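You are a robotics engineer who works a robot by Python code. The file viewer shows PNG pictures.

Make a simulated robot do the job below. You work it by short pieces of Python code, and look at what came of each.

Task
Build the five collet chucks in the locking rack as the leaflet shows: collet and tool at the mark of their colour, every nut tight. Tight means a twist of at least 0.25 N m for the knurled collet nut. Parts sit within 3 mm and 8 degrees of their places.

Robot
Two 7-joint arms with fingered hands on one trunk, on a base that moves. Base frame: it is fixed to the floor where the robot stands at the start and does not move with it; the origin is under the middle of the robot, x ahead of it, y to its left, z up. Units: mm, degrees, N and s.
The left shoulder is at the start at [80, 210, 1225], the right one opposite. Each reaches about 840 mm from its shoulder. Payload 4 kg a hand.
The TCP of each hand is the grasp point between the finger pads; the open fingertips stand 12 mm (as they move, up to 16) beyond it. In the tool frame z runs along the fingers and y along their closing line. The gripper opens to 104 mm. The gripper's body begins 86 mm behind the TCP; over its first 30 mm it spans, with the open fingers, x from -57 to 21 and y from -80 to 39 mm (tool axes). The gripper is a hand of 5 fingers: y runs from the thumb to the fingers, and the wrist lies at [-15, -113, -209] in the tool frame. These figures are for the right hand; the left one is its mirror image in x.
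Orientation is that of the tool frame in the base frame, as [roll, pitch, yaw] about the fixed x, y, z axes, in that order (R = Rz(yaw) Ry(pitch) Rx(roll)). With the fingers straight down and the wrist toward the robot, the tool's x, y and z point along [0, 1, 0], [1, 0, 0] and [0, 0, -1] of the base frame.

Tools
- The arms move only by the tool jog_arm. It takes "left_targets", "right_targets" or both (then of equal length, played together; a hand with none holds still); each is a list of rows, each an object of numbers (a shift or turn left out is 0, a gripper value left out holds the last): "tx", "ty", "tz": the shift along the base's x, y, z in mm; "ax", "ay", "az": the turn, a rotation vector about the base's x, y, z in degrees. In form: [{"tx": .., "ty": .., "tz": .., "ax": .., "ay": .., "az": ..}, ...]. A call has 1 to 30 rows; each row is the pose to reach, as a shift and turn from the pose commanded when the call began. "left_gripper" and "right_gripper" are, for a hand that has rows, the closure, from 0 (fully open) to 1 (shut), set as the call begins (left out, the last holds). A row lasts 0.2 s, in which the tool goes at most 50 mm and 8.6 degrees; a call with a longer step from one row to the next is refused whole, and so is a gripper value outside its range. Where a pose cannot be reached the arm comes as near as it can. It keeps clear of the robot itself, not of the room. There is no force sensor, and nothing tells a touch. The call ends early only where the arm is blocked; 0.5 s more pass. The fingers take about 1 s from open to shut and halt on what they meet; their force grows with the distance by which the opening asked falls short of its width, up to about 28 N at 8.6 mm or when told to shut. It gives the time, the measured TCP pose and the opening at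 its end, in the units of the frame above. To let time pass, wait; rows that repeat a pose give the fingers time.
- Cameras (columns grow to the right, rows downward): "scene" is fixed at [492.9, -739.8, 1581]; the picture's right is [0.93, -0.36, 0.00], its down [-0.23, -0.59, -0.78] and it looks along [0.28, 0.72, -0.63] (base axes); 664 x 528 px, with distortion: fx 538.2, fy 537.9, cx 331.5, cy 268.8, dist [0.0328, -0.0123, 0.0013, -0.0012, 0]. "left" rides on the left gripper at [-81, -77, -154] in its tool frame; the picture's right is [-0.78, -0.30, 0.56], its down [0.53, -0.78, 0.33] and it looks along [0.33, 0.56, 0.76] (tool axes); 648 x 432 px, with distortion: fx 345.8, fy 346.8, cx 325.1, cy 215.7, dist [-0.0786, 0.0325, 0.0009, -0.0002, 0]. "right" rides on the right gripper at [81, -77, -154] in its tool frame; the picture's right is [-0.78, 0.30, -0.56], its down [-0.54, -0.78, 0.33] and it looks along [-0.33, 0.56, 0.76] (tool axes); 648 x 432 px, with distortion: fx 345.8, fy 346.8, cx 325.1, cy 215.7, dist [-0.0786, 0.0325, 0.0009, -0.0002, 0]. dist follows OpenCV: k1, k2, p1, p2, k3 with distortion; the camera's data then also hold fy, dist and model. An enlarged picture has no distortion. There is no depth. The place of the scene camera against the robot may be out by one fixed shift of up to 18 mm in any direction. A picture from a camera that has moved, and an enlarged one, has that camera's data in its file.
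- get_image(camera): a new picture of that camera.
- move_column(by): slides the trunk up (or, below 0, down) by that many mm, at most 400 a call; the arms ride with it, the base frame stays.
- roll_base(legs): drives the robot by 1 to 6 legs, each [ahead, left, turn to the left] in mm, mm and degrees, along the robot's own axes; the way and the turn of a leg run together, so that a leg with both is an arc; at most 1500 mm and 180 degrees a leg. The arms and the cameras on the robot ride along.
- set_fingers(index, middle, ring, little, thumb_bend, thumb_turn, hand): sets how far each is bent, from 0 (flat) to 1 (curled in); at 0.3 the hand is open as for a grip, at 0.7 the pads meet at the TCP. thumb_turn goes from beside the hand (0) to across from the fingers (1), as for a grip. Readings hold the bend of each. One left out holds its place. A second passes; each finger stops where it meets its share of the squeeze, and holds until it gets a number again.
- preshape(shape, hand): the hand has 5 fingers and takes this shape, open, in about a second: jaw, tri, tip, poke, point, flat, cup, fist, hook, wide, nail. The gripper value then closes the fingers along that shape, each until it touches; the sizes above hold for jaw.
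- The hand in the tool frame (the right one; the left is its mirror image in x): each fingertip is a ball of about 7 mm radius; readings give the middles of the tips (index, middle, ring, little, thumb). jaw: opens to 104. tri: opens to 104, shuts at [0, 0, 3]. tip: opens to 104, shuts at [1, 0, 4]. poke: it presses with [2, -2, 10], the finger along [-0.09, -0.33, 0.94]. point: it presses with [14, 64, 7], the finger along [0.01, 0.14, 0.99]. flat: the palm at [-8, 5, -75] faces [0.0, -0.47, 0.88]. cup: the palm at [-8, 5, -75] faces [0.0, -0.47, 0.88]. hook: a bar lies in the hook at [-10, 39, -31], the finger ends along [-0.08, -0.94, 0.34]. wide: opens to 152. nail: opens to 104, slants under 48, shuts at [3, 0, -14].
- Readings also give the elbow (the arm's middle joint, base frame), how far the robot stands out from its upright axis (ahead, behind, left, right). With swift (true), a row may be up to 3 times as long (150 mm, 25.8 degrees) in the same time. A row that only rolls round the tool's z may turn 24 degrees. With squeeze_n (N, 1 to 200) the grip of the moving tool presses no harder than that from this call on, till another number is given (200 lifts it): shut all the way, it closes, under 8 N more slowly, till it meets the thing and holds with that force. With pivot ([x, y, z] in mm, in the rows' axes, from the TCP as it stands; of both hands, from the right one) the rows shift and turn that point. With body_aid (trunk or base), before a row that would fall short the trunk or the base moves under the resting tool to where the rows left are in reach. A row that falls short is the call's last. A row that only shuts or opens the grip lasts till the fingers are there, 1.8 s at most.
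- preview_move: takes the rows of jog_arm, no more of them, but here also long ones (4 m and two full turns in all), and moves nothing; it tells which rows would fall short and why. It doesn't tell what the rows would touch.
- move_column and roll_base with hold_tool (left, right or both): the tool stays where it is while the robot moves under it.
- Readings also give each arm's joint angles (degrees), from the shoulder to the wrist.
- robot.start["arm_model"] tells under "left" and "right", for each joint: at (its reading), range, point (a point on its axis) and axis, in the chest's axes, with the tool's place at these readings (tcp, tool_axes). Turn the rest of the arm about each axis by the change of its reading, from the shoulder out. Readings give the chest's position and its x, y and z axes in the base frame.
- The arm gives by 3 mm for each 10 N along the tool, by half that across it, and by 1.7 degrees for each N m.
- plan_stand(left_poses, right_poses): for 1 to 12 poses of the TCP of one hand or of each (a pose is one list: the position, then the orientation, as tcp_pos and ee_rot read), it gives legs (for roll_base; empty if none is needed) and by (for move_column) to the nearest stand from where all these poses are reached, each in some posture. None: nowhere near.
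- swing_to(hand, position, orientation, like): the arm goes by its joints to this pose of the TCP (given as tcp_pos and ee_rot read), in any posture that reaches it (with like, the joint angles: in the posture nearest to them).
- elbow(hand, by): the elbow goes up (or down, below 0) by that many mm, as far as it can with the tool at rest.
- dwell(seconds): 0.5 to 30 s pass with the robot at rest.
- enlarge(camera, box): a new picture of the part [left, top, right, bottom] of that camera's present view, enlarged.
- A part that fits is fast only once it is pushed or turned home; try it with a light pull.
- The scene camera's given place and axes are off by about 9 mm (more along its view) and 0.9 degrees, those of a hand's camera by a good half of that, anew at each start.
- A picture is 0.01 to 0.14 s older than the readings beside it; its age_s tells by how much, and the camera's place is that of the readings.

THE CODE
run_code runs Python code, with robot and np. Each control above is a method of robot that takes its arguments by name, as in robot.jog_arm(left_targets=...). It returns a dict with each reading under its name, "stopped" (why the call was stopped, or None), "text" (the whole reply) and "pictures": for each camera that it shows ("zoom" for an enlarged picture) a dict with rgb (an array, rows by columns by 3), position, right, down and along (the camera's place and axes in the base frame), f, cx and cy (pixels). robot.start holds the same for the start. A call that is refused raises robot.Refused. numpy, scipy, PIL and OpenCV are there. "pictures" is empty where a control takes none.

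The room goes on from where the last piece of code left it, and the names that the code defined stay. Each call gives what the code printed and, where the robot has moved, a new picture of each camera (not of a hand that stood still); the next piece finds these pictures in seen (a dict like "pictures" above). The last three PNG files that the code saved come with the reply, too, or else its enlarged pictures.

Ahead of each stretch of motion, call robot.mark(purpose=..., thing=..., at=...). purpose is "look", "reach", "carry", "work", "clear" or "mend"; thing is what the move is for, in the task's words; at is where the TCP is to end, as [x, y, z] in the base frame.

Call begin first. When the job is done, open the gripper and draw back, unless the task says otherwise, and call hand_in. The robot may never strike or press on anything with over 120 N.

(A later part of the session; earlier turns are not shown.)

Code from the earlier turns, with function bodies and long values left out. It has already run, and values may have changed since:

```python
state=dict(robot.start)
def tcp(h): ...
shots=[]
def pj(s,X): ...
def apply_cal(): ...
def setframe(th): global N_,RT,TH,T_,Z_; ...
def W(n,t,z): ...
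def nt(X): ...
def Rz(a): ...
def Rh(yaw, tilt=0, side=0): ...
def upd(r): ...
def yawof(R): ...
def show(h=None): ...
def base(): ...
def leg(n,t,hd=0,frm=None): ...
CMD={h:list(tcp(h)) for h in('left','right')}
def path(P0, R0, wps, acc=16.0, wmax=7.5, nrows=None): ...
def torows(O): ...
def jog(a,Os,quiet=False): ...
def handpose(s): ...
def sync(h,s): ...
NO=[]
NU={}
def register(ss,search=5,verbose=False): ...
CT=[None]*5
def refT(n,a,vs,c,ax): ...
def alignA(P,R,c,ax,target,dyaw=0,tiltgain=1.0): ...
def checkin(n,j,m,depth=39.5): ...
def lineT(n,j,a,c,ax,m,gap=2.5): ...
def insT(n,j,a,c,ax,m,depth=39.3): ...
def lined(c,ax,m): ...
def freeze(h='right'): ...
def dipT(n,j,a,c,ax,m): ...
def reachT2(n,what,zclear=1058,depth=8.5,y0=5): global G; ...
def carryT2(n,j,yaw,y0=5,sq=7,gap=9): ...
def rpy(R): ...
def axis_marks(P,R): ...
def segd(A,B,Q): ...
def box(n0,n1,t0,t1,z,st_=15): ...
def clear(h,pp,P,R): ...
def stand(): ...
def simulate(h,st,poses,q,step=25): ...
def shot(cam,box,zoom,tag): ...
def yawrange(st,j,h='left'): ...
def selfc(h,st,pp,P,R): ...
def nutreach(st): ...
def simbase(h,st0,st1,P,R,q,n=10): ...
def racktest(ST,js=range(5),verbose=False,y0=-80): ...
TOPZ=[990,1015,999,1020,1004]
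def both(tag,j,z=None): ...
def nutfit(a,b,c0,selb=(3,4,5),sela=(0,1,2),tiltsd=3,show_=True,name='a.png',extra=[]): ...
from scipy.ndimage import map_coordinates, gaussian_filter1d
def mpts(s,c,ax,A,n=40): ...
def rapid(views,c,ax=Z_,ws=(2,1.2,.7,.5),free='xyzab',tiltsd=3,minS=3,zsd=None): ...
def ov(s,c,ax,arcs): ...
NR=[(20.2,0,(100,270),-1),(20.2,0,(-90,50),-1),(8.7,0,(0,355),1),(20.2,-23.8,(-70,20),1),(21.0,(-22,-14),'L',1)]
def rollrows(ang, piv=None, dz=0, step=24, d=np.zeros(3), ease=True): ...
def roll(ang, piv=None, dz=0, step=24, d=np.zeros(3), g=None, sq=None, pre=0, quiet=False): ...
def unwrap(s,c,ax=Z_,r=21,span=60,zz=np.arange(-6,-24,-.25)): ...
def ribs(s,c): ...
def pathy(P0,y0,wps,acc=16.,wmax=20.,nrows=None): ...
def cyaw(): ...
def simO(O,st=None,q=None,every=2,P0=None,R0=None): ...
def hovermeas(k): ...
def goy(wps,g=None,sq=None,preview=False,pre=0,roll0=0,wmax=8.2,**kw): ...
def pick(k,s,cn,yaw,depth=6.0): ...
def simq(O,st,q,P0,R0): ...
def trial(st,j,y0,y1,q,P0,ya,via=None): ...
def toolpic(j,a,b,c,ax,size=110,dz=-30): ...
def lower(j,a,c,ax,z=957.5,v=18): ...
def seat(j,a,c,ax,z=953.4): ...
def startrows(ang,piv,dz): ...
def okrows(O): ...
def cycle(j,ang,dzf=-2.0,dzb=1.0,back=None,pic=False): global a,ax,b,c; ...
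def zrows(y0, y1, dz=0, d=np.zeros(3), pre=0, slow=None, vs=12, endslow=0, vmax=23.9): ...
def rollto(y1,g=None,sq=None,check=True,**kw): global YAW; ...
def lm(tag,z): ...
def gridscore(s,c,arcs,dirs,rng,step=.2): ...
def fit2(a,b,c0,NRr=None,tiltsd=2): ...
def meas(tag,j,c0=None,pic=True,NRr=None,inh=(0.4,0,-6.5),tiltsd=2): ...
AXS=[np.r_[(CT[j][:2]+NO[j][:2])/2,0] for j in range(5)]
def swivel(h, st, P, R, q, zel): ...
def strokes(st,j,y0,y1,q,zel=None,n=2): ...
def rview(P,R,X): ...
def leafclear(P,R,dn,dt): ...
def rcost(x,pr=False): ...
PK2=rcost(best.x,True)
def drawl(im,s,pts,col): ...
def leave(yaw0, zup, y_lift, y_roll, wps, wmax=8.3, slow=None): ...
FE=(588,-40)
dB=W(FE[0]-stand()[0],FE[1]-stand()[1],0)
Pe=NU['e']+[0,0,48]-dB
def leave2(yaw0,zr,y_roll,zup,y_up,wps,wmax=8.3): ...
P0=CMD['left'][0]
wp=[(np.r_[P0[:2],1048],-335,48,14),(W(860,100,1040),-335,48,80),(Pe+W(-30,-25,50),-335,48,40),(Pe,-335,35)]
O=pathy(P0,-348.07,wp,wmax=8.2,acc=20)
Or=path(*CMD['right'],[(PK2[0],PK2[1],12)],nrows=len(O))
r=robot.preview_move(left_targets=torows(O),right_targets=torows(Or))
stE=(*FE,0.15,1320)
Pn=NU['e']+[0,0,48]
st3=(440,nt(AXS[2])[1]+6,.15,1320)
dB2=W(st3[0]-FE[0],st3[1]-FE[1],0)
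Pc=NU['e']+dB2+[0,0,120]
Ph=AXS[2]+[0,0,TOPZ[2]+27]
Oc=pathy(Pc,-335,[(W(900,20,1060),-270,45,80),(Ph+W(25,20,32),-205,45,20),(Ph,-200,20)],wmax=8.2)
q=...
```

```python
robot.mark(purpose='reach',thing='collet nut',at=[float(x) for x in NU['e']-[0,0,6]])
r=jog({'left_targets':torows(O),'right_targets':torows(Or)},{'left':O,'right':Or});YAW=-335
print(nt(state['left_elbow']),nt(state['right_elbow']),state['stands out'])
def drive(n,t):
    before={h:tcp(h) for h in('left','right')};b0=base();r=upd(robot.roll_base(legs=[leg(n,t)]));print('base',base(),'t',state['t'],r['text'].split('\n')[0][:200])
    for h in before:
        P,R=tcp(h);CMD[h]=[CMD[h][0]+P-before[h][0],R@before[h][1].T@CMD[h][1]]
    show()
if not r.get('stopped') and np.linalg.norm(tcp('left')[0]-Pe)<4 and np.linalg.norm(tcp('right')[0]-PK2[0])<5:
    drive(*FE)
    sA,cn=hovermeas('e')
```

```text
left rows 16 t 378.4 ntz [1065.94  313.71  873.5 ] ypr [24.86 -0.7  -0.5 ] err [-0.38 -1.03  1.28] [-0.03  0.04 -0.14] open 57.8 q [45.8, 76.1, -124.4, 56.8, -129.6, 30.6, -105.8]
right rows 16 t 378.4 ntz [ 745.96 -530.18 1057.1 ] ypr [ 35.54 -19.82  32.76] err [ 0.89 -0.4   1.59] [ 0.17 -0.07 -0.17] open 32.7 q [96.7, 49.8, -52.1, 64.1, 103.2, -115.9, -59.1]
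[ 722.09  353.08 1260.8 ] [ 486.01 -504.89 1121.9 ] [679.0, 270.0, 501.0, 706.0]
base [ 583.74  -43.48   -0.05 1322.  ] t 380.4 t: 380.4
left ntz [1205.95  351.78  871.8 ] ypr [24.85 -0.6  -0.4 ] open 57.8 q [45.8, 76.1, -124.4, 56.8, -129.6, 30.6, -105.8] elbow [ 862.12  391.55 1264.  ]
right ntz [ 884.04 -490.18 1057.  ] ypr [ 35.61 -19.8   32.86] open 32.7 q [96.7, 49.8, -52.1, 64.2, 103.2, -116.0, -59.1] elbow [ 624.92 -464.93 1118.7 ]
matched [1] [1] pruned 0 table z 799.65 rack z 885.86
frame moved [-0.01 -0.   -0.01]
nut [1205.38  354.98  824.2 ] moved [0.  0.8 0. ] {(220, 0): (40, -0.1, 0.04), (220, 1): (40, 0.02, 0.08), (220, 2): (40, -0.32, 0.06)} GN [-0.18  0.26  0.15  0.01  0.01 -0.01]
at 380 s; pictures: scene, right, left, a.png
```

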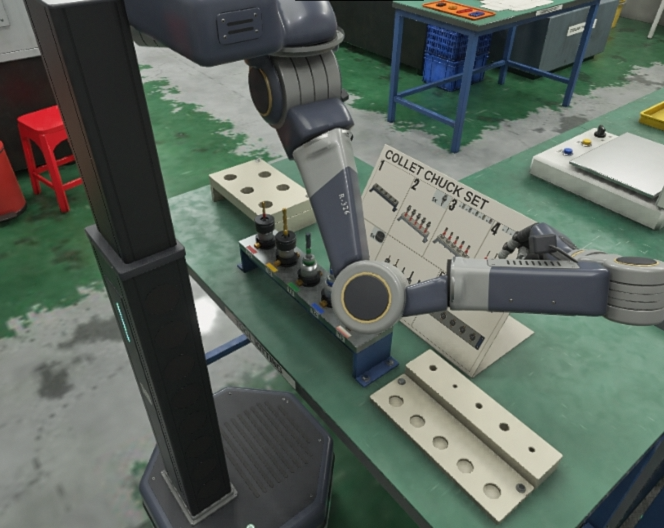

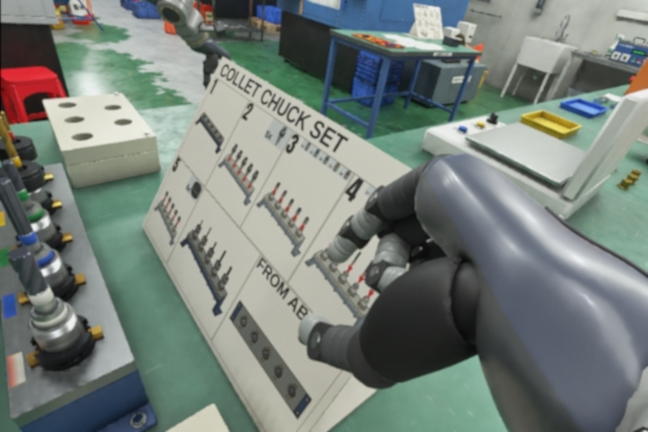

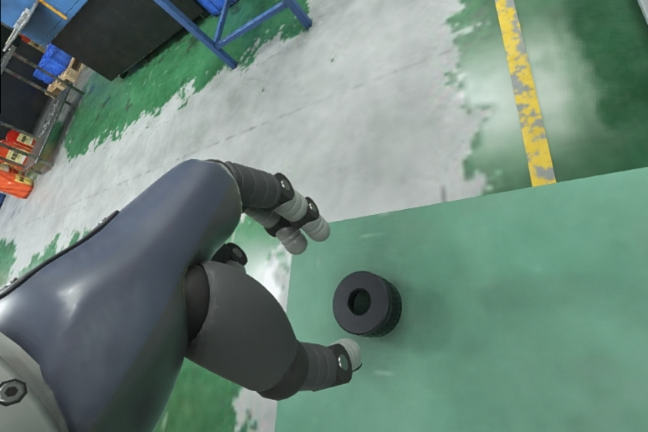

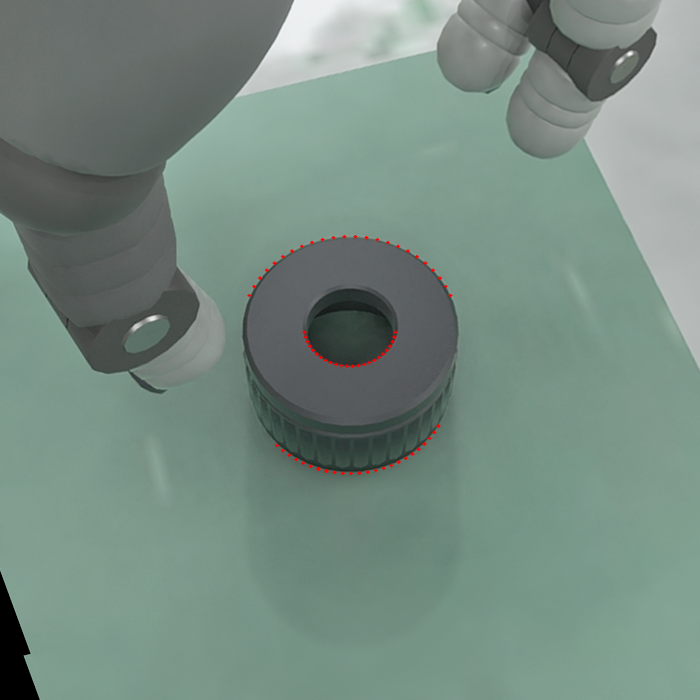

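```python
ih=pick('e',sA,cn,25,depth=6.5)
```

```text
sync left [-0.85 -0.05  1.78] [-0.06 -0.02 -0.18]
left rows 4 t 381.6 ntz [1205.79  352.66  818.5 ] ypr [24.85  0.   -0.3 ] err [ 0.42 -2.33  0.8 ] [-0.27 -0.13 -0.15] open 57.8 q [41.2, 68.6, -125.5, 45.0, -129.0, 25.3, -107.7]
in hand before closing [ 0.72  0.8  -5.92] {(221, 0): (40, -0.23, 0.04), (221, 1): (39, 0.05, 0.08), (221, 2): (40, -0.09, 0.04)}
left rows 1 t 383.3 ntz [1205.41  352.77  818.3 ] ypr [24.95  0.   -0.3 ] err [ 0.04 -2.21  0.6 ] [-0.27 -0.13 -0.05] open 34.0 q [41.3, 68.5, -125.5, 45.1, -129.2, 25.3, -107.5]
  tips [[-8.7, 22.0, 3.8], [8.8, 23.5, 3.7], [26.2, -6.7, -59.3], [36.3, -8.3, -66.2], [-0.6, -26.5, 3.0]] [0.58, 0.58, 0.98, 1.0, 0.55, 1.0]
in hand [ 0.91 -1.34 -6.13] {(222, 0): (40, -0.17, 0.11), (222, 1): (39, 0.06, 0.05), (222, 2): (38, -0.15, 0.08)}
at 383 s; pictures: scene, left, a.png
```

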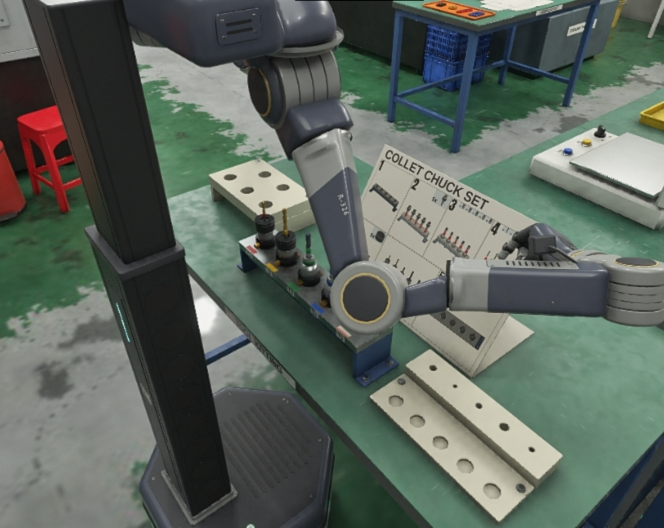

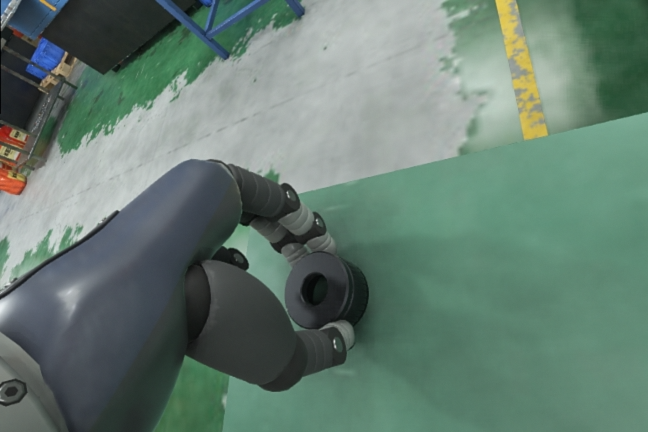

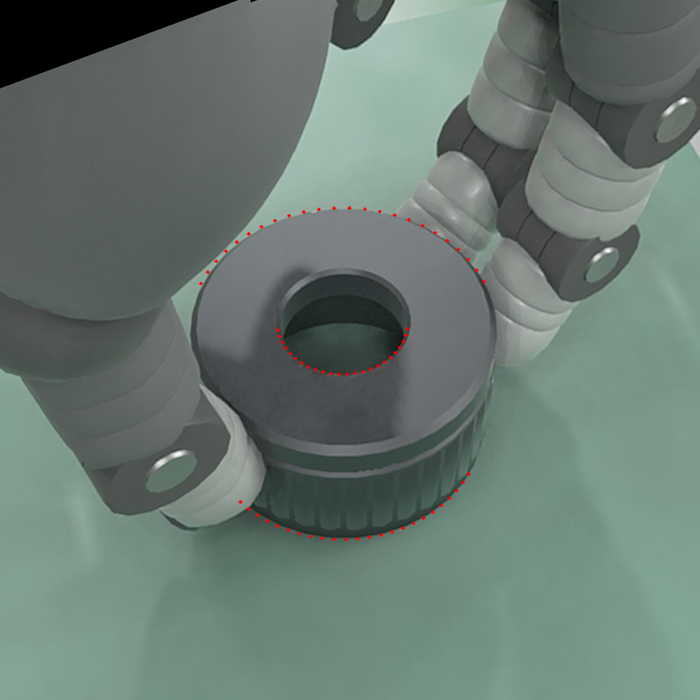

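```python
j=2;AXS=[np.r_[(CT[k][:2]+NO[k][:2])/2,0] for k in range(5)]
robot.mark(purpose='carry',thing='collet nut',at=[float(x) for x in AXS[j]+[0,0,949]])
def runO(O,g=None,sq=None):
    if not okrows(O): return False
    a_={'left_targets':torows(O)}
    if g is not None: a_['left_gripper']=g
    if sq is not None: a_['squeeze_n']=sq
    r=jog(a_,{'left':O});print('  elbow',nt(state['left_elbow']));return not r.get('stopped')
P0=CMD['left'][0]
ok=runO(pathy(P0,-335,[(P0+W(-15,-10,110),-330,45)],wmax=8.2));YAW=-330
if ok:
    drive(440,nt(AXS[j])[1]+6)
    P0=CMD['left'][0];YAW=yawof(CMD['left'][1])[0]-360;Ph=AXS[j]+[0,0,TOPZ[j]+27]
    Oc=pathy(P0,YAW,[(W(900,20,1060),-270,45,80),(Ph+W(25,20,32),-205,45,20),(Ph,-200,20)],wmax=8.2);q=simO(Oc,every=4)
    if runO(Oc):
        YAW=-200
        def both(tag,j,z=None):
            a=shot('left',[230,0,648,432],3,tag);b=shot('right',[30,0,330,260],5,tag);register([a,b]);apply_cal();return a,b
        a,b,c,ax=meas('hover T3',j,inh=ih,pic=False);toolpic(j,a,b,c,ax)
```

```text
left rows 5 t 384.7 ntz [1190.41  343.19  928.1 ] ypr [29.85  0.   -0.2 ] err [ 0.04 -1.8   0.4 ] [-0.17 -0.1  -0.15] open 33.5 q [48.9, 83.9, -122.4, 69.0, -128.4, 40.8, -99.5]
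  elbow [ 853.02  404.32 1300.6 ]
base [ 443.26 -155.96   -0.05 1322.3 ] t 386.7 t: 386.7
left ntz [1045.32  229.58  928.9 ] ypr [29.85 -0.1  -0.2 ] open 33.5 q [48.9, 83.9, -122.4, 69.0, -128.4, 40.8, -99.6] elbow [ 708.03  291.41 1299.2 ]
right ntz [ 738.91 -607.01 1057.4 ] ypr [ 35.45 -19.88  32.88] open 32.7 q [96.8, 49.8, -52.1, 64.2, 103.2, -116.0, -59.1] elbow [ 480.67 -581.29 1118.4 ]
   0 [1038.  221.  935.] 33 err 0 [  50.   81. -117.   70. -132.   47.  -99.] elbow [ 697.  292. 1284.] (139, 'wrist', 'stand') 263
   4 [ 967.  117. 1000.] 62 err 0 [  38.   88. -112.   89. -125.   86.  -58.] elbow [ 743.  254. 1320.] (89, 'cam', 'leaf') 243
   8 [ 892.   10. 1056.] 95 err 0 [  17.  100. -113.   88.  -89.  103.  -18.] elbow [ 795.  156. 1384.] (118, 'cam', 'leaf') 215
   12 [ 828.  -73. 1059.] 127 err 0 [   5.  100. -114.   81.  -65.  104.   17.] elbow [ 811.   96. 1382.] (135, 'cam', 'leaf') 199
   16 [ 765. -150. 1048.] 156 err 0 [   1.   93. -108.   79.  -54.   96.   51.] elbow [ 819.   75. 1347.] (127, 'wrist', 'tools') 198
   18 [ 747. -164. 1026.] 160 err 0 [  -0.   89. -107.   80.  -56.   93.   56.] elbow [ 820.   69. 1323.] (98, 'wrist', 'tools') 198
left rows 19 t 391.7 ntz [ 747.98 -164.65 1026.3 ] ypr [159.65  -0.1   -0.4 ] err [ 0.84 -0.7   0.3 ] [ 0.38 -0.14 -0.35] open 31.5 q [-2.9, 93.7, -112.7, 80.4, -50.6, 89.0, 54.3]
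  elbow [ 823.83   59.6  1347.9 ]
matched [7, 82] [7, 82] pruned 2 table z 799.64 rack z 885.86
frame moved [ 0.01 -0.01 -0.01]
nut [ 749.01 -166.81 1030.74] off [ 1.87 -2.85] tilt [-1.14 -0.56] in hand [ 1.76 -1.34 -5.03] [0.58 0.99] fit 155 (np.float64(0.4), np.float64(0.87)) side z 1030.25 over nose 99.19
  tips [-9.4, 20.7, 4.6] [9.2, 22.6, 3.7] [1.6, -26.9, 3.4] hand [ 748.37 -164.65 1025.73] [159.62  -0.11  -0.35]
at 392 s; pictures: scene, right, left, a.png
```

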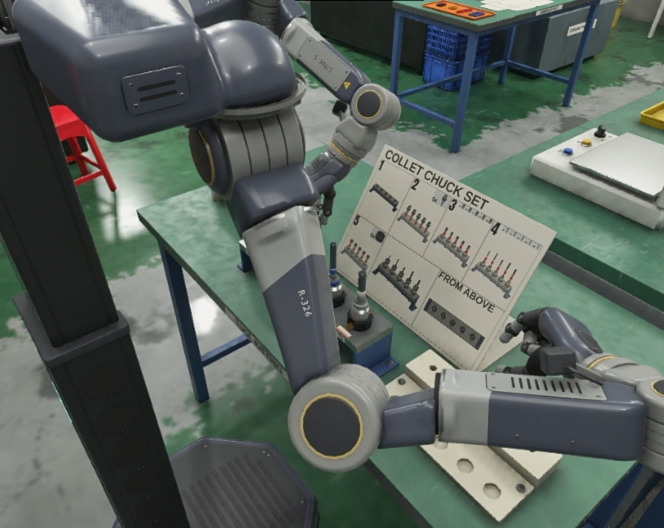

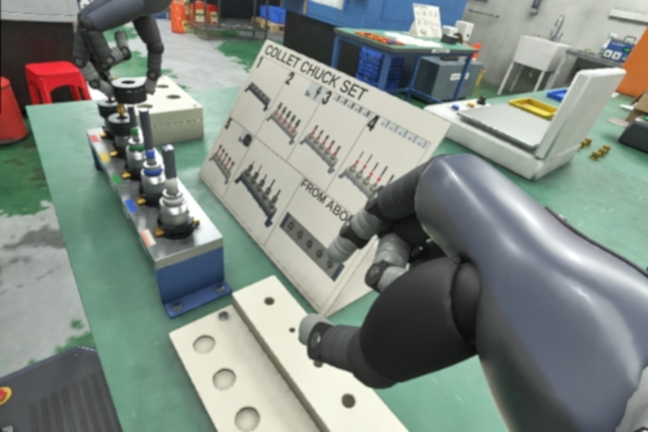

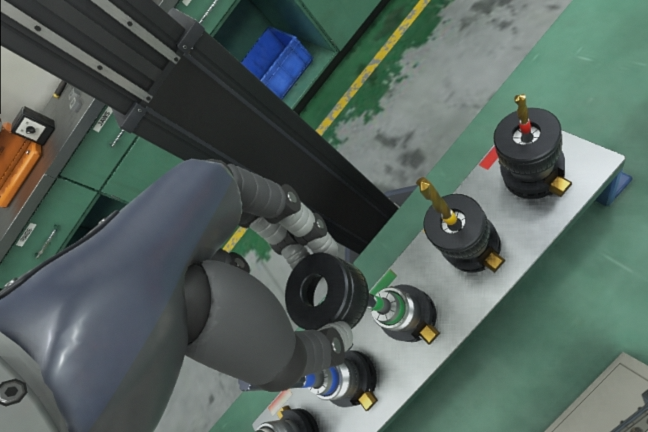

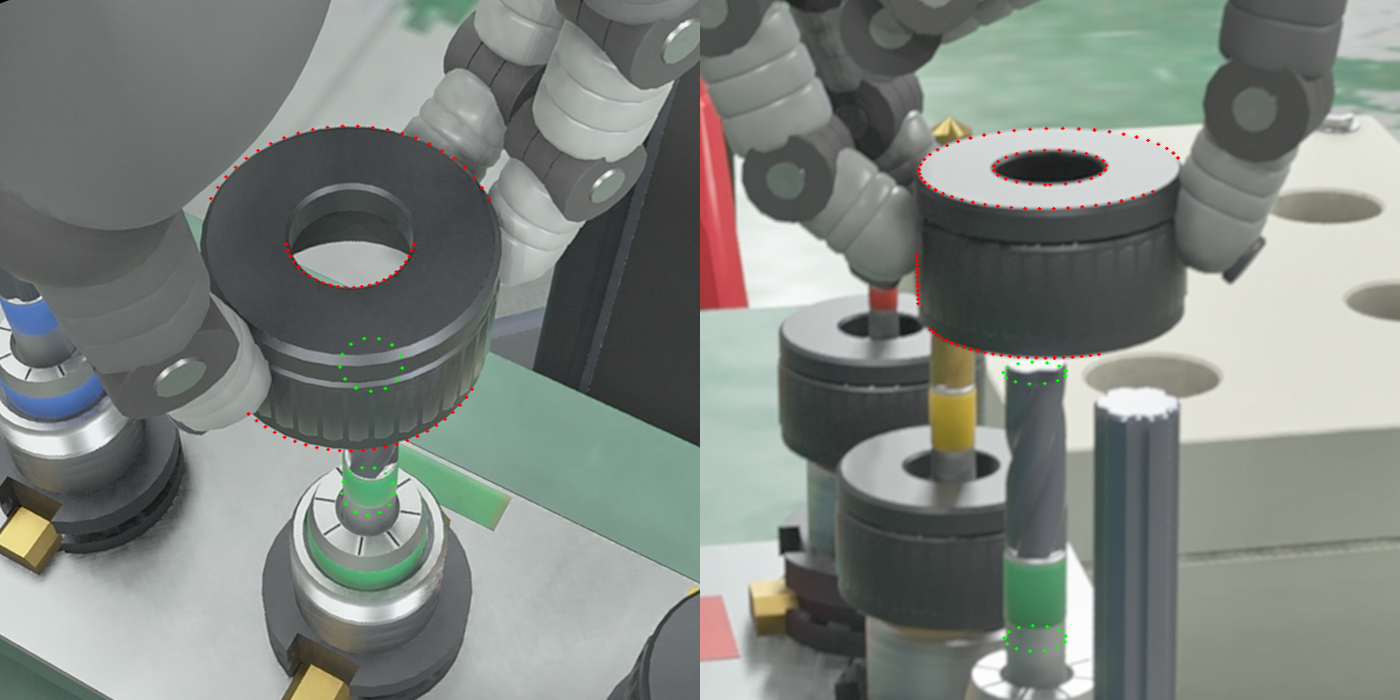

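```python
r=lower(j,a,c,ax,v=15)
ih=np.array([1.76,-1.34,-5.0])
a,b,c,ax=meas('low T3',j,inh=ih,pic=False);toolpic(j,a,b,c,ax,120,10)
```

```text
sync left [ 1.23 -0.7  -0.27] [ 0.33 -0.11 -0.38]
left rows 6 t 393.2 ntz [ 746.66 -162.79  952.1 ] ypr [159.55  -0.3    0.1 ] err [ 0.21 -0.96 -0.38] [-0.07 -0.24 -0.07] open 31.6 q [-4.7, 84.9, -118.0, 75.3, -55.8, 83.4, 50.3]
matched [4, 80] [3, 79] pruned 0 table z 799.65 rack z 885.87
frame moved [ 0.05 -0.03  0.02]
nut [ 747.16 -163.91  957.14] off [-0.01  0.07] tilt [-0.17 -0.07] in hand [ 1.53 -1.1  -4.96] [0.22 0.58] fit 124 (np.float64(0.49), np.float64(0.58)) side z 956.58 over nose 25.56
  tips [-9.4, 20.7, 4.6] [9.2, 22.6, 3.7] [-0.5, -27.3, 2.9] hand [ 746.62 -162.09  952.18] [159.58  -0.44   0.1 ]
at 393 s; pictures: scene, left, a.png
```

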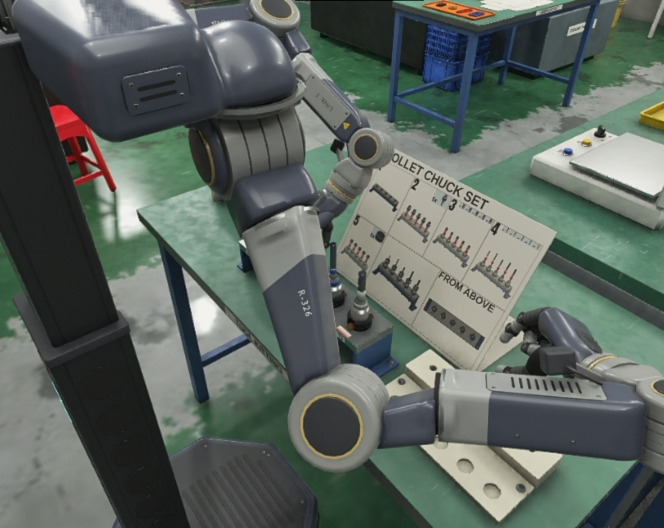

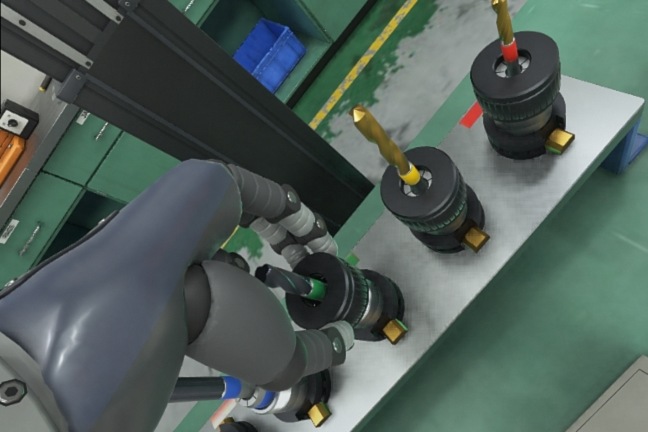

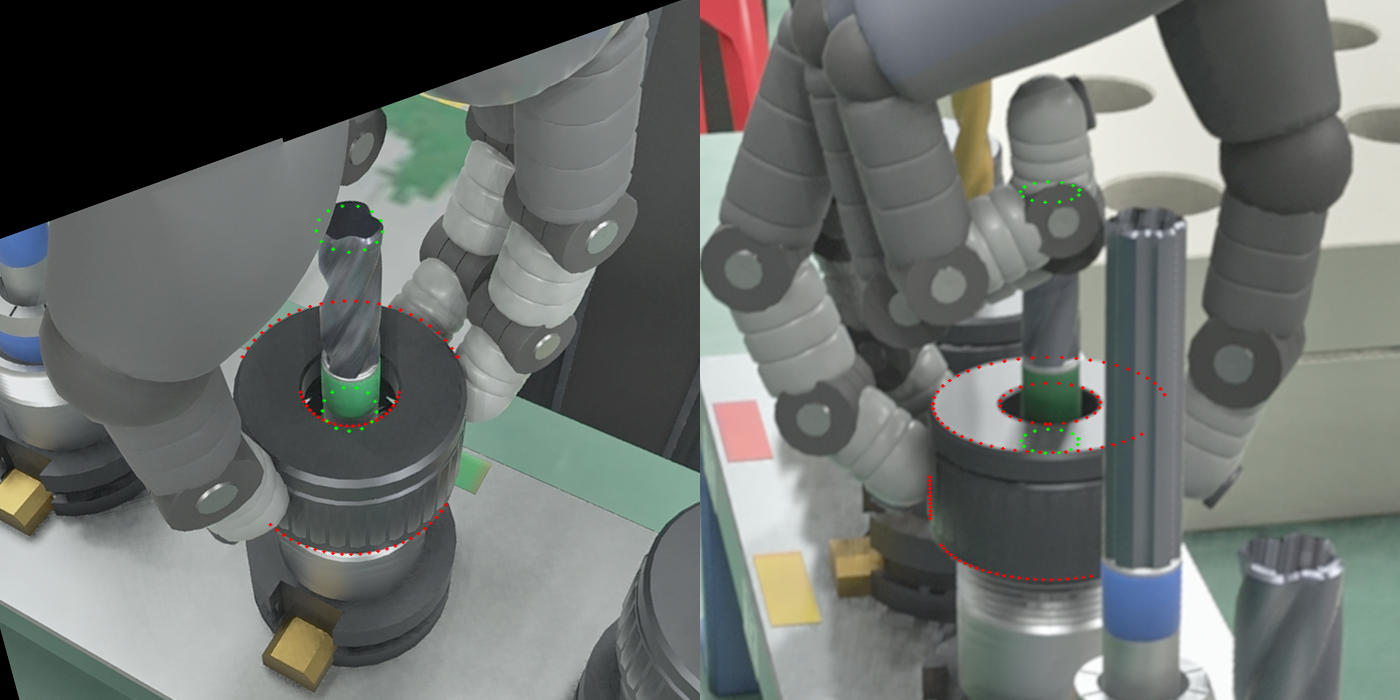

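```python
def seatstart(j,a,c,y1,z=953.6):
    global YAW
    sync('left',a);A=np.r_[(CT[j][:2]+NO[j][:2])/2,0];d=A+[0,0,z]-c;piv=(c-CMD['left'][0])*[1,1,0]
    O1=np.array([np.r_[d*[1,1,u],0,0,0] for u in(.2,.6,1)]);O2=zrows(YAW,y1,dz=-.4,slow=(YAW,YAW-60),vs=12)
    for o in O2: o[:3]+=d+piv-Rz(o[5])@piv
    robot.mark(purpose='work',thing='collet nut',at=[float(x) for x in A+[0,0,949]])
    ok=runO(np.vstack([O1,O2]));YAW=y1 if ok else YAW;return ok
seatstart(j,a,c,-352)
a,b,c,ax=meas('end T3',j,c0=AXS[j]+[0,0,954.9],pic=False);ZN=[c[2]];toolpic(j,a,b,c,ax,160,30);print(state["left joints allow a turn about the tool's z of"])
```

```text
sync left [ 0.17 -0.26 -0.3 ] [-0.03 -0.11 -0.04]
left rows 13 t 396.2 ntz [ 748.89 -165.45  950.6 ] ypr [ 7.85 -0.4   0.4 ] err [ 0.39 -0.11  2.36] [0.29 0.08 0.27] open 31.6 q [-18.7, 93.3, -134.6, 113.4, -127.9, 81.2, -25.6]
  elbow [ 812.9   -24.62 1352.5 ]
matched [44, 81] [44, 82] pruned 0 table z 799.65 rack z 885.86
frame moved [ 0.01 -0.01 -0.  ]
nut [ 747.08 -164.23  955.1 ] off [-0.1  -0.24] tilt [ 0.36 -0.08] in hand [ 1.38 -0.72 -5.72] [0.34 0.78] fit 119 (np.float64(0.67), np.float64(0.55)) side z 955.10 over nose 23.52
  tips [-9.7, 22.7, 4.7] [9.2, 22.6, 3.7] [-0.2, -25.6, 3.6] hand [ 748.02 -165.44  949.38] [ 7.79 -0.44  0.47]
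[40.0, -260.0]
at 396 s; pictures: scene, left, a.png
```

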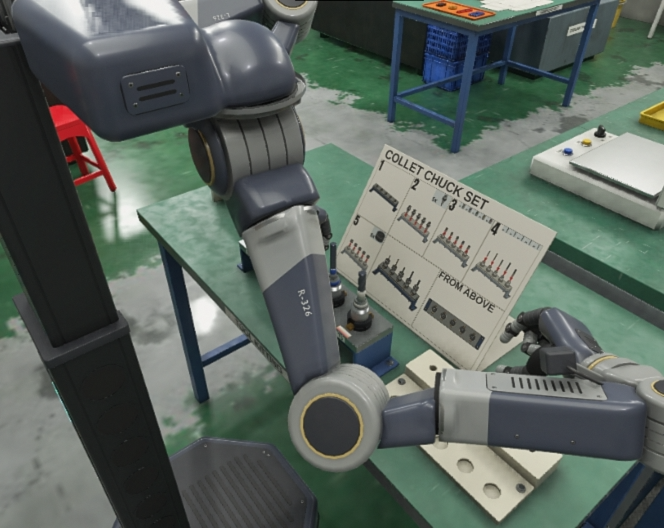

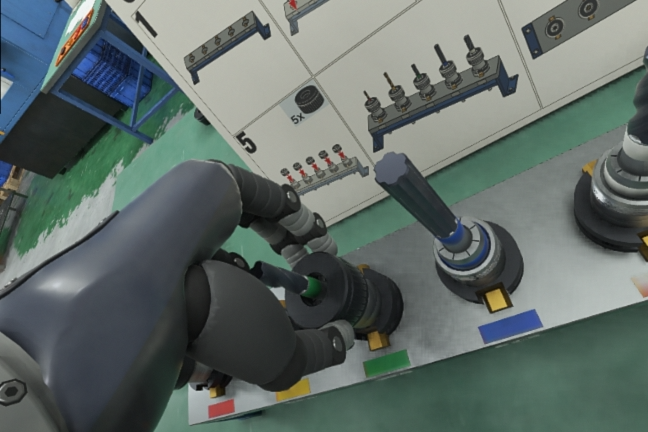

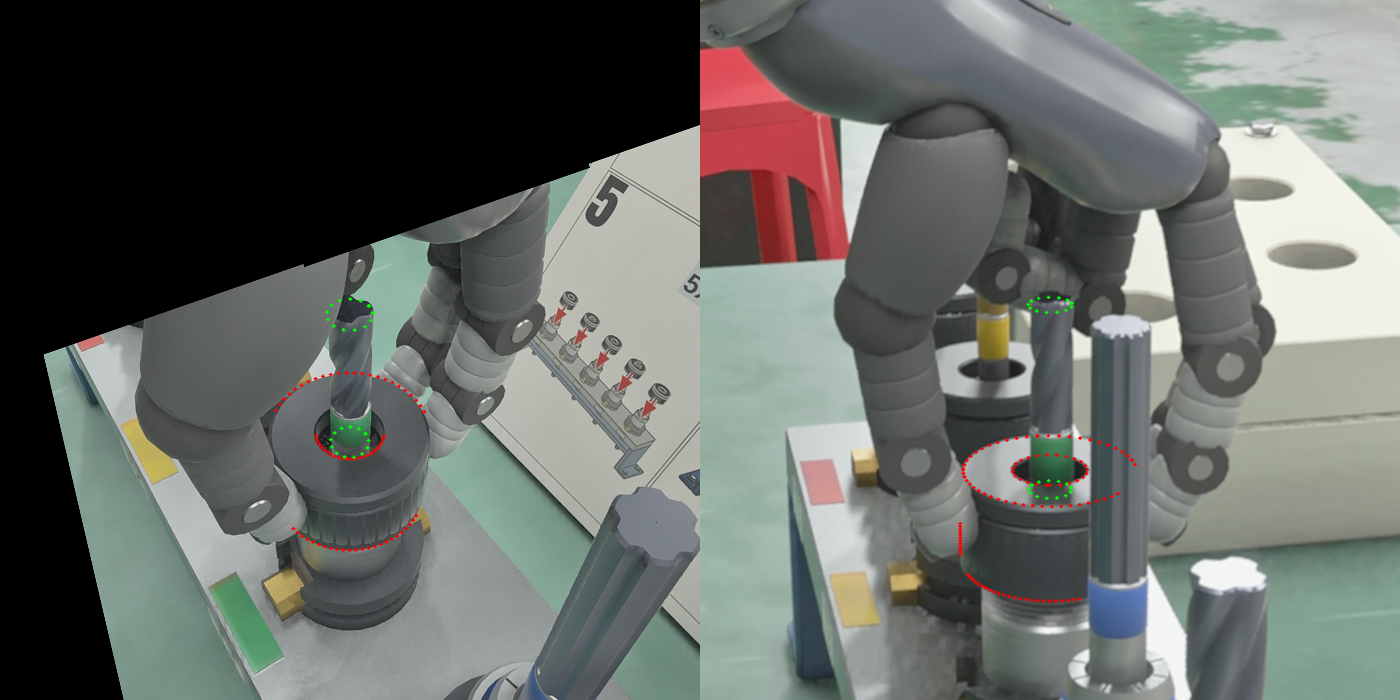

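```python
def cyc(j,ya=-112,yb=-352,zhi=948.7,zlo=947.2,sq=14,endslow=0,pic=False):
    global a,b,c,ax
    A=np.r_[(CT[j][:2]+NO[j][:2])/2,0];e=(A-handpose(a)[0])*[1,1,0];e*=.6*(np.linalg.norm(e)>.6)
    if not rollto(ya,g=.47,pre=2,dz=zhi-CMD['left'][0][2],d=e): return False
    if not rollto(yb,g=1.0,sq=sq,pre=3,dz=zlo-zhi,endslow=endslow): return False
    a,b,c,ax=meas('end',j,c0=A+[0,0,max(949.5,ZN[-1]-(ya-yb)/250)],pic=pic);ZN.append(c[2]);print('Z',np.round(ZN,2),'yaw err %.2f'%((yawof(handpose(a)[1])[0]-yb+180)%360-180))
    return ZN[-2]-ZN[-1]>.55*(ya-yb)/240 and np.linalg.norm((c-A)[:2])<2
for k in range(4):
    if not cyc(j): break
toolpic(j,a,b,c,ax,160,30)
```

```text
to -112 rows 14 dt 3.3 ntz [ 747.97 -165.38  947.8 ] yaw [-112.15   -0.6     0.1 ] err [-0.02 -0.91 -0.9 ] [-0.15  0.06  0.27] open 55.3 tips [[-9.6, 33.7, 4.9], [8.8, 35.1, 4.1], [-0.2, -36.1, 2.9]] q [31.4, 73.1, -113.4, 102.4, -82.9, 43.2, 129.3]
to -352 rows 15 dt 3.4 ntz [ 748.59 -163.69  948.6 ] yaw [ 7.34 -0.5   0.7 ] err [0.59 0.78 1.4 ] [ 0.6   0.02 -0.23] open 33.8 tips [[-8.6, 23.6, 4.3], [9.3, 22.8, 2.9], [0.9, -25.7, 4.0]] q [-18.7, 93.5, -135.0, 113.6, -128.0, 80.8, -25.8]
matched [44, 79] [43, 81] pruned 0 table z 799.64 rack z 885.86
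frame moved [ 0.03 -0.01 -0.  ]
nut [ 748.13 -164.94  954.61] off [ 0.94 -0.93] tilt [ 0.27 -1.3 ] in hand [-1.71 -0.36 -6.44] [-0.66  0.53] fit 114 (np.float64(0.58), np.float64(0.44)) side z 954.14 over nose 23.03
  tips [-8.6, 23.6, 4.3] [9.3, 22.8, 2.9] [0.9, -25.7, 4.0] hand [ 748.3  -163.11  948.19] [ 7.37 -0.43  0.66]
Z [955.1  954.61] yaw err -0.63
at 403 s; pictures: scene, a.png
```

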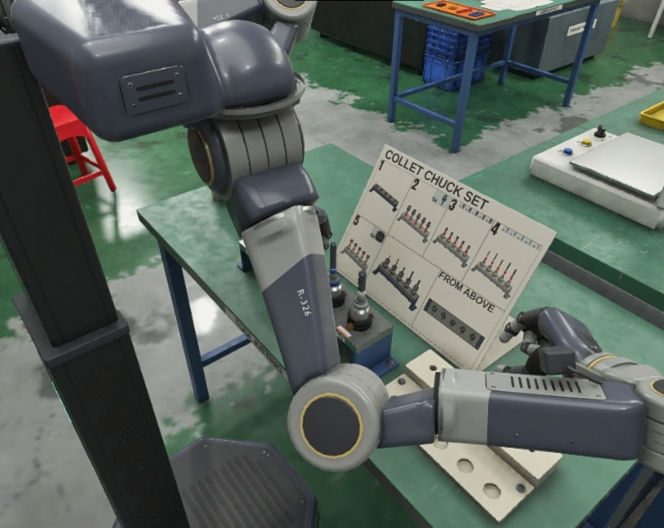

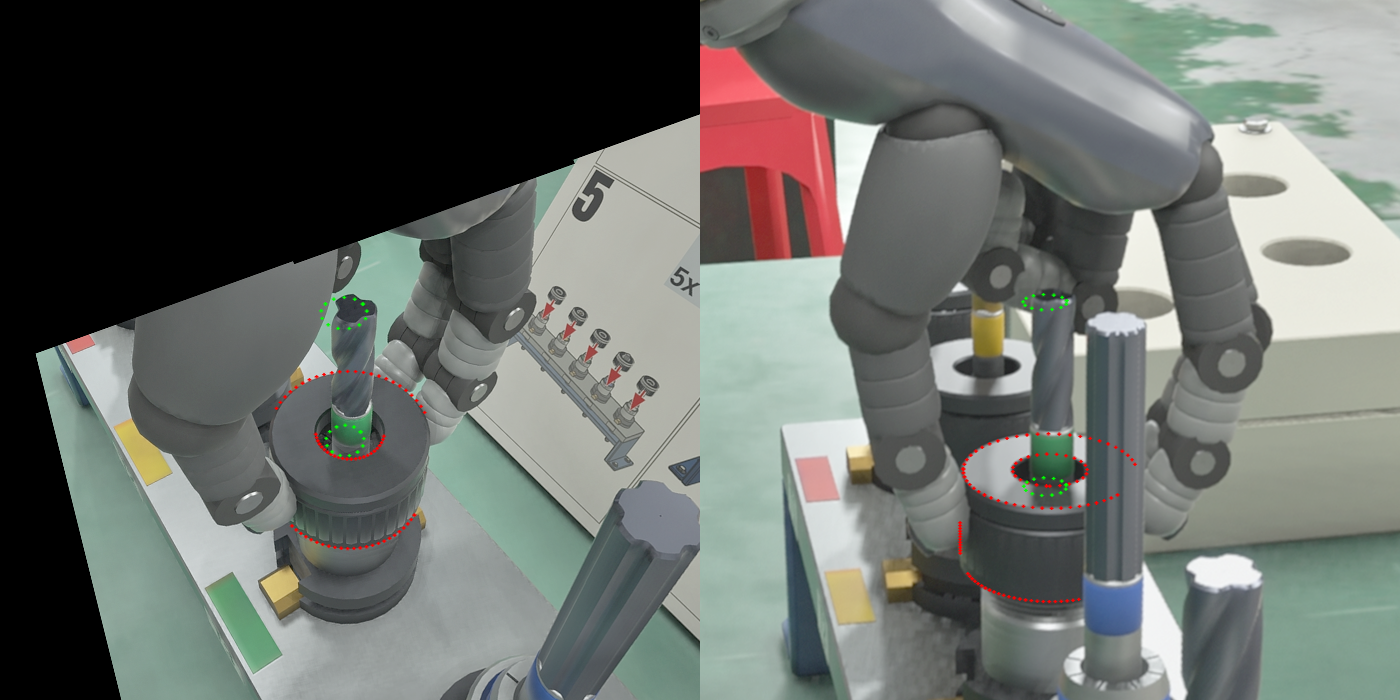

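```python
def prof(s,c,ax,r):
    d=s['p']-c;m=d-ax*(d@ax);m/=np.linalg.norm(m);e=np.cross(ax,m);h=np.arange(2,30,.05);th=np.radians(np.linspace(-35,35,9))
    P=c+h[:,None,None]*ax+r*(np.cos(th)[None,:,None]*m+np.sin(th)[None,:,None]*e);u=pj(s,P)
    return h,np.stack([map_coordinates(s['img'][...,k].astype(np.float32),[u[...,1],u[...,0]],order=1).mean(1) for k in range(3)],1)
def bandtop(j,s,c,ax=Z_):
    h,I=prof(s,c,ax,3+j)
    if j<4: f=(I.max(1)-I.min(1))/(I.max(1)+10)
    else: f=np.log(I.mean(1)+10)
    g=-np.gradient(gaussian_filter1d(f,6));k=g.argmax();return round(float(h[k]),2)
for s in shots[-8:]:
    if s['cam']=='right' and s['tag'] in('end','end T3','low T3'):
        cb,sb=gridscore(s,AXS[2]+[0,0,955],NR,[N_,Z_],3);cb,axb,_=rapid([(s,NR)],cb,free='xz',ws=(.8,.5));print(s['tag'],nt(cb),bandtop(2,s,cb),bandtop(2,s,cb)+cb[2])
```

```text
low T3 [ 747.32 -163.88  956.95] 7.7 964.6494165691407
end T3 [ 747.23 -163.86  954.96] 9.8 964.7643274961968
end [ 748.68 -163.93  953.78] 10.85 964.633940328875
at 403 s; pictures: none, as the robot has not moved
```

```python
def gap(j,s,c):
    A=np.r_[(CT[j][:2]+NO[j][:2])/2,c[2]];cb,sb=gridscore(s,A,NR,[N_,Z_],3);cb,_,_=rapid([(s,NR)],cb,free='xz',ws=(.8,.5));return bandtop(j,s,cb),cb[2]
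def cyc(j,ya=-112,yb=-352,zhi=949.0,zlo=946.7,sq=14,endslow=0,pic=False):
    global a,b,c,ax
    A=np.r_[(CT[j][:2]+NO[j][:2])/2,0];e=(A-handpose(a)[0])*[1,1,0];e*=.4*(np.linalg.norm(e)>.6)
    if not rollto(ya,g=.47,pre=2,dz=zhi-CMD['left'][0][2],d=e): return False
    if not rollto(yb,g=1.0,sq=sq,pre=3,dz=zlo-zhi,endslow=endslow): return False
    a,b,c,ax=meas('end',j,c0=A+[0,0,max(949.5,ZN[-1]-(ya-yb)/250)],pic=pic);g_,z_=gap(j,b,c);ZN.append(z_);GP.append(g_)
    print('Z',np.round(ZN,2),'gap',GP,'band z %.2f'%(g_+z_),'lag %.2f'%((yawof(handpose(a)[1])[0]-yawof(CMD['left'][1])[0]+180)%360-180))
    return GP[-1]-GP[-2]>.6*(ya-yb)/240 and np.linalg.norm((c-A)[:2])<2.5
ZN=[954.96,953.78];GP=[9.8,10.85]
for k in range(3):
    if not cyc(j): break
toolpic(j,a,b,c,ax,160,30)
```

```text
to -112 rows 14 dt 3.4 ntz [ 747.21 -165.15  950.9 ] yaw [-112.15   -0.5     0.3 ] err [-0.35 -0.33  1.9 ] [-0.13 -0.16  0.27] open 54.6 tips [[-8.7, 34.0, 3.8], [8.8, 33.7, 3.0], [0.2, -36.4, 3.3]] q [31.5, 73.5, -113.1, 102.8, -83.1, 43.5, 129.8]
to -352 rows 15 dt 3.5 ntz [ 748.85 -163.87  947.6 ] yaw [ 7.54 -0.7   0.5 ] err [1.29 0.96 0.9 ] [ 0.43 -0.21 -0.04] open 34.4 tips [[-9.6, 24.8, 3.6], [9.8, 22.2, 3.1], [0.7, -25.8, 1.1]] q [-18.5, 92.1, -134.8, 113.2, -129.1, 82.0, -25.7]
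matched [43, 79] [43, 82] pruned 0 table z 799.64 rack z 885.86
frame moved [ 0.02 -0.01 -0.  ]
nut [ 747.79 -164.15  953.64] off [ 0.59 -0.13] tilt [-0.25 -0.24] in hand [-0.66 -0.59 -6.23] [0.29 0.59] fit 116 (np.float64(0.59), np.float64(0.5)) side z 953.42 over nose 22.05
  tips [-9.6, 24.8, 3.6] [9.8, 22.2, 3.1] [0.7, -25.8, 1.1] hand [ 748.37 -163.35  947.43] [ 7.59 -0.87  0.49]
Z [954.96 953.78 953.46] gap [9.8, 10.85, 11.4] band z 964.86 lag 0.01
at 410 s; pictures: scene, a.png
```

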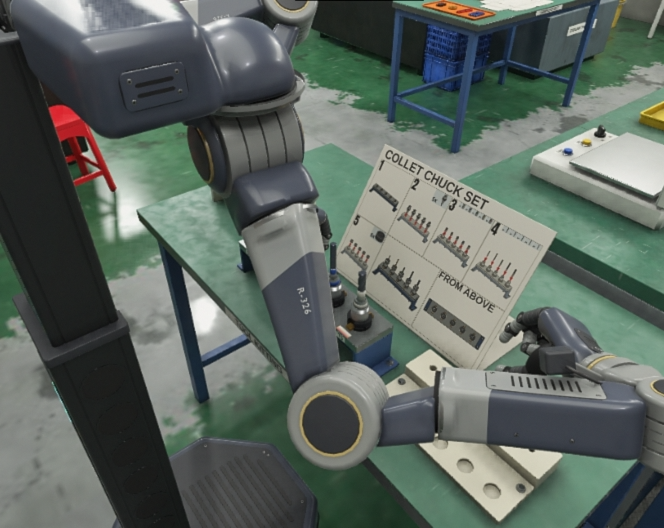

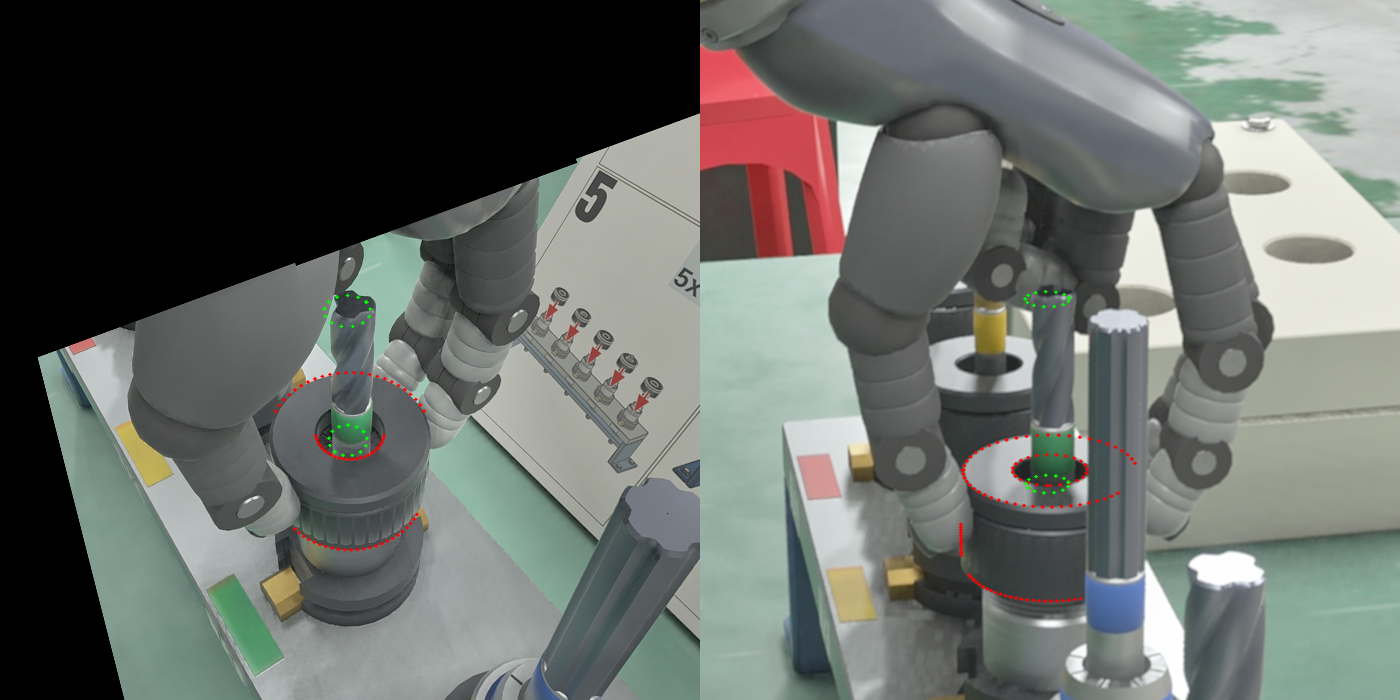

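```python
def cyc(j,ya=-112,yb=-352,zhi=947.9,zlo=946.5,sq=20,endslow=0,pic=False,pre=4):
    global a,b,c,ax
    A=np.r_[(CT[j][:2]+NO[j][:2])/2,0];e=(A-handpose(a)[0])*[1,1,0];e*=.4*(np.linalg.norm(e)>.6)
    if not rollto(ya,g=.47,pre=2,dz=zhi-CMD['left'][0][2],d=e): return False
    if not rollto(yb,g=1.0,sq=sq,pre=pre,dz=zlo-zhi,endslow=endslow): return False
    a,b,c,ax=meas('end',j,c0=A+[0,0,max(949.5,ZN[-1]-(ya-yb)/250)],pic=pic);g_,z_=gap(j,b,c);ZN.append(z_);GP.append(g_)
    print('Z',np.round(ZN,2),'gap',GP,'band z %.2f'%(g_+z_),'lag %.2f'%((yawof(handpose(a)[1])[0]-yawof(CMD['left'][1])[0]+180)%360-180))
    return GP[-1]-GP[-2]>.4*(ya-yb)/240 and np.linalg.norm((c-A)[:2])<2.5
for k in range(2):
    if not cyc(j): break
toolpic(j,a,b,c,ax,160,30)
```

```text
to -112 rows 14 dt 3.2 ntz [ 745.75 -166.17  948.1 ] yaw [-111.95   -0.4    -0.2 ] err [-1.33 -1.08  0.2 ] [0.15 0.26 0.47] open 54.7 tips [[-8.4, 34.2, 4.2], [8.9, 34.2, 3.6], [0.1, -36.3, 1.4]] q [31.6, 72.1, -112.8, 102.4, -84.1, 44.3, 130.0]
to -352 rows 16 dt 3.7 ntz [ 748.28 -164.01  948.5 ] yaw [ 7.64 -0.8   0.7 ] err [1.2  1.08 2.  ] [ 0.64 -0.28  0.06] open 31.7 tips [[-7.7, 23.3, 3.8], [9.4, 18.7, 2.6], [-0.1, -27.0, 2.9]] q [-18.5, 91.8, -134.5, 112.9, -129.0, 82.4, -25.9]
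matched [43, 80] [43, 81] pruned 0 table z 799.63 rack z 885.86
frame moved [ 0.02 -0.01 -0.  ]
nut [ 747.55 -166.58  952.46] off [ 0.34 -2.56] tilt [-0.14  0.38] in hand [-2.81 -0.9  -4.8 ] [1.1  0.87] fit 115 (np.float64(0.46), np.float64(0.42)) side z 951.30 over nose 20.87
  tips [-7.7, 23.3, 3.8] [9.4, 18.7, 2.6] [-0.1, -27.0, 2.9] hand [ 748.13 -163.61  947.7 ] [ 7.66 -0.97  0.71]
Z [954.96 953.78 953.46 951.22] gap [9.8, 10.85, 11.4, 12.4] band z 963.62 lag 0.08
at 417 s; pictures: scene, a.png
```

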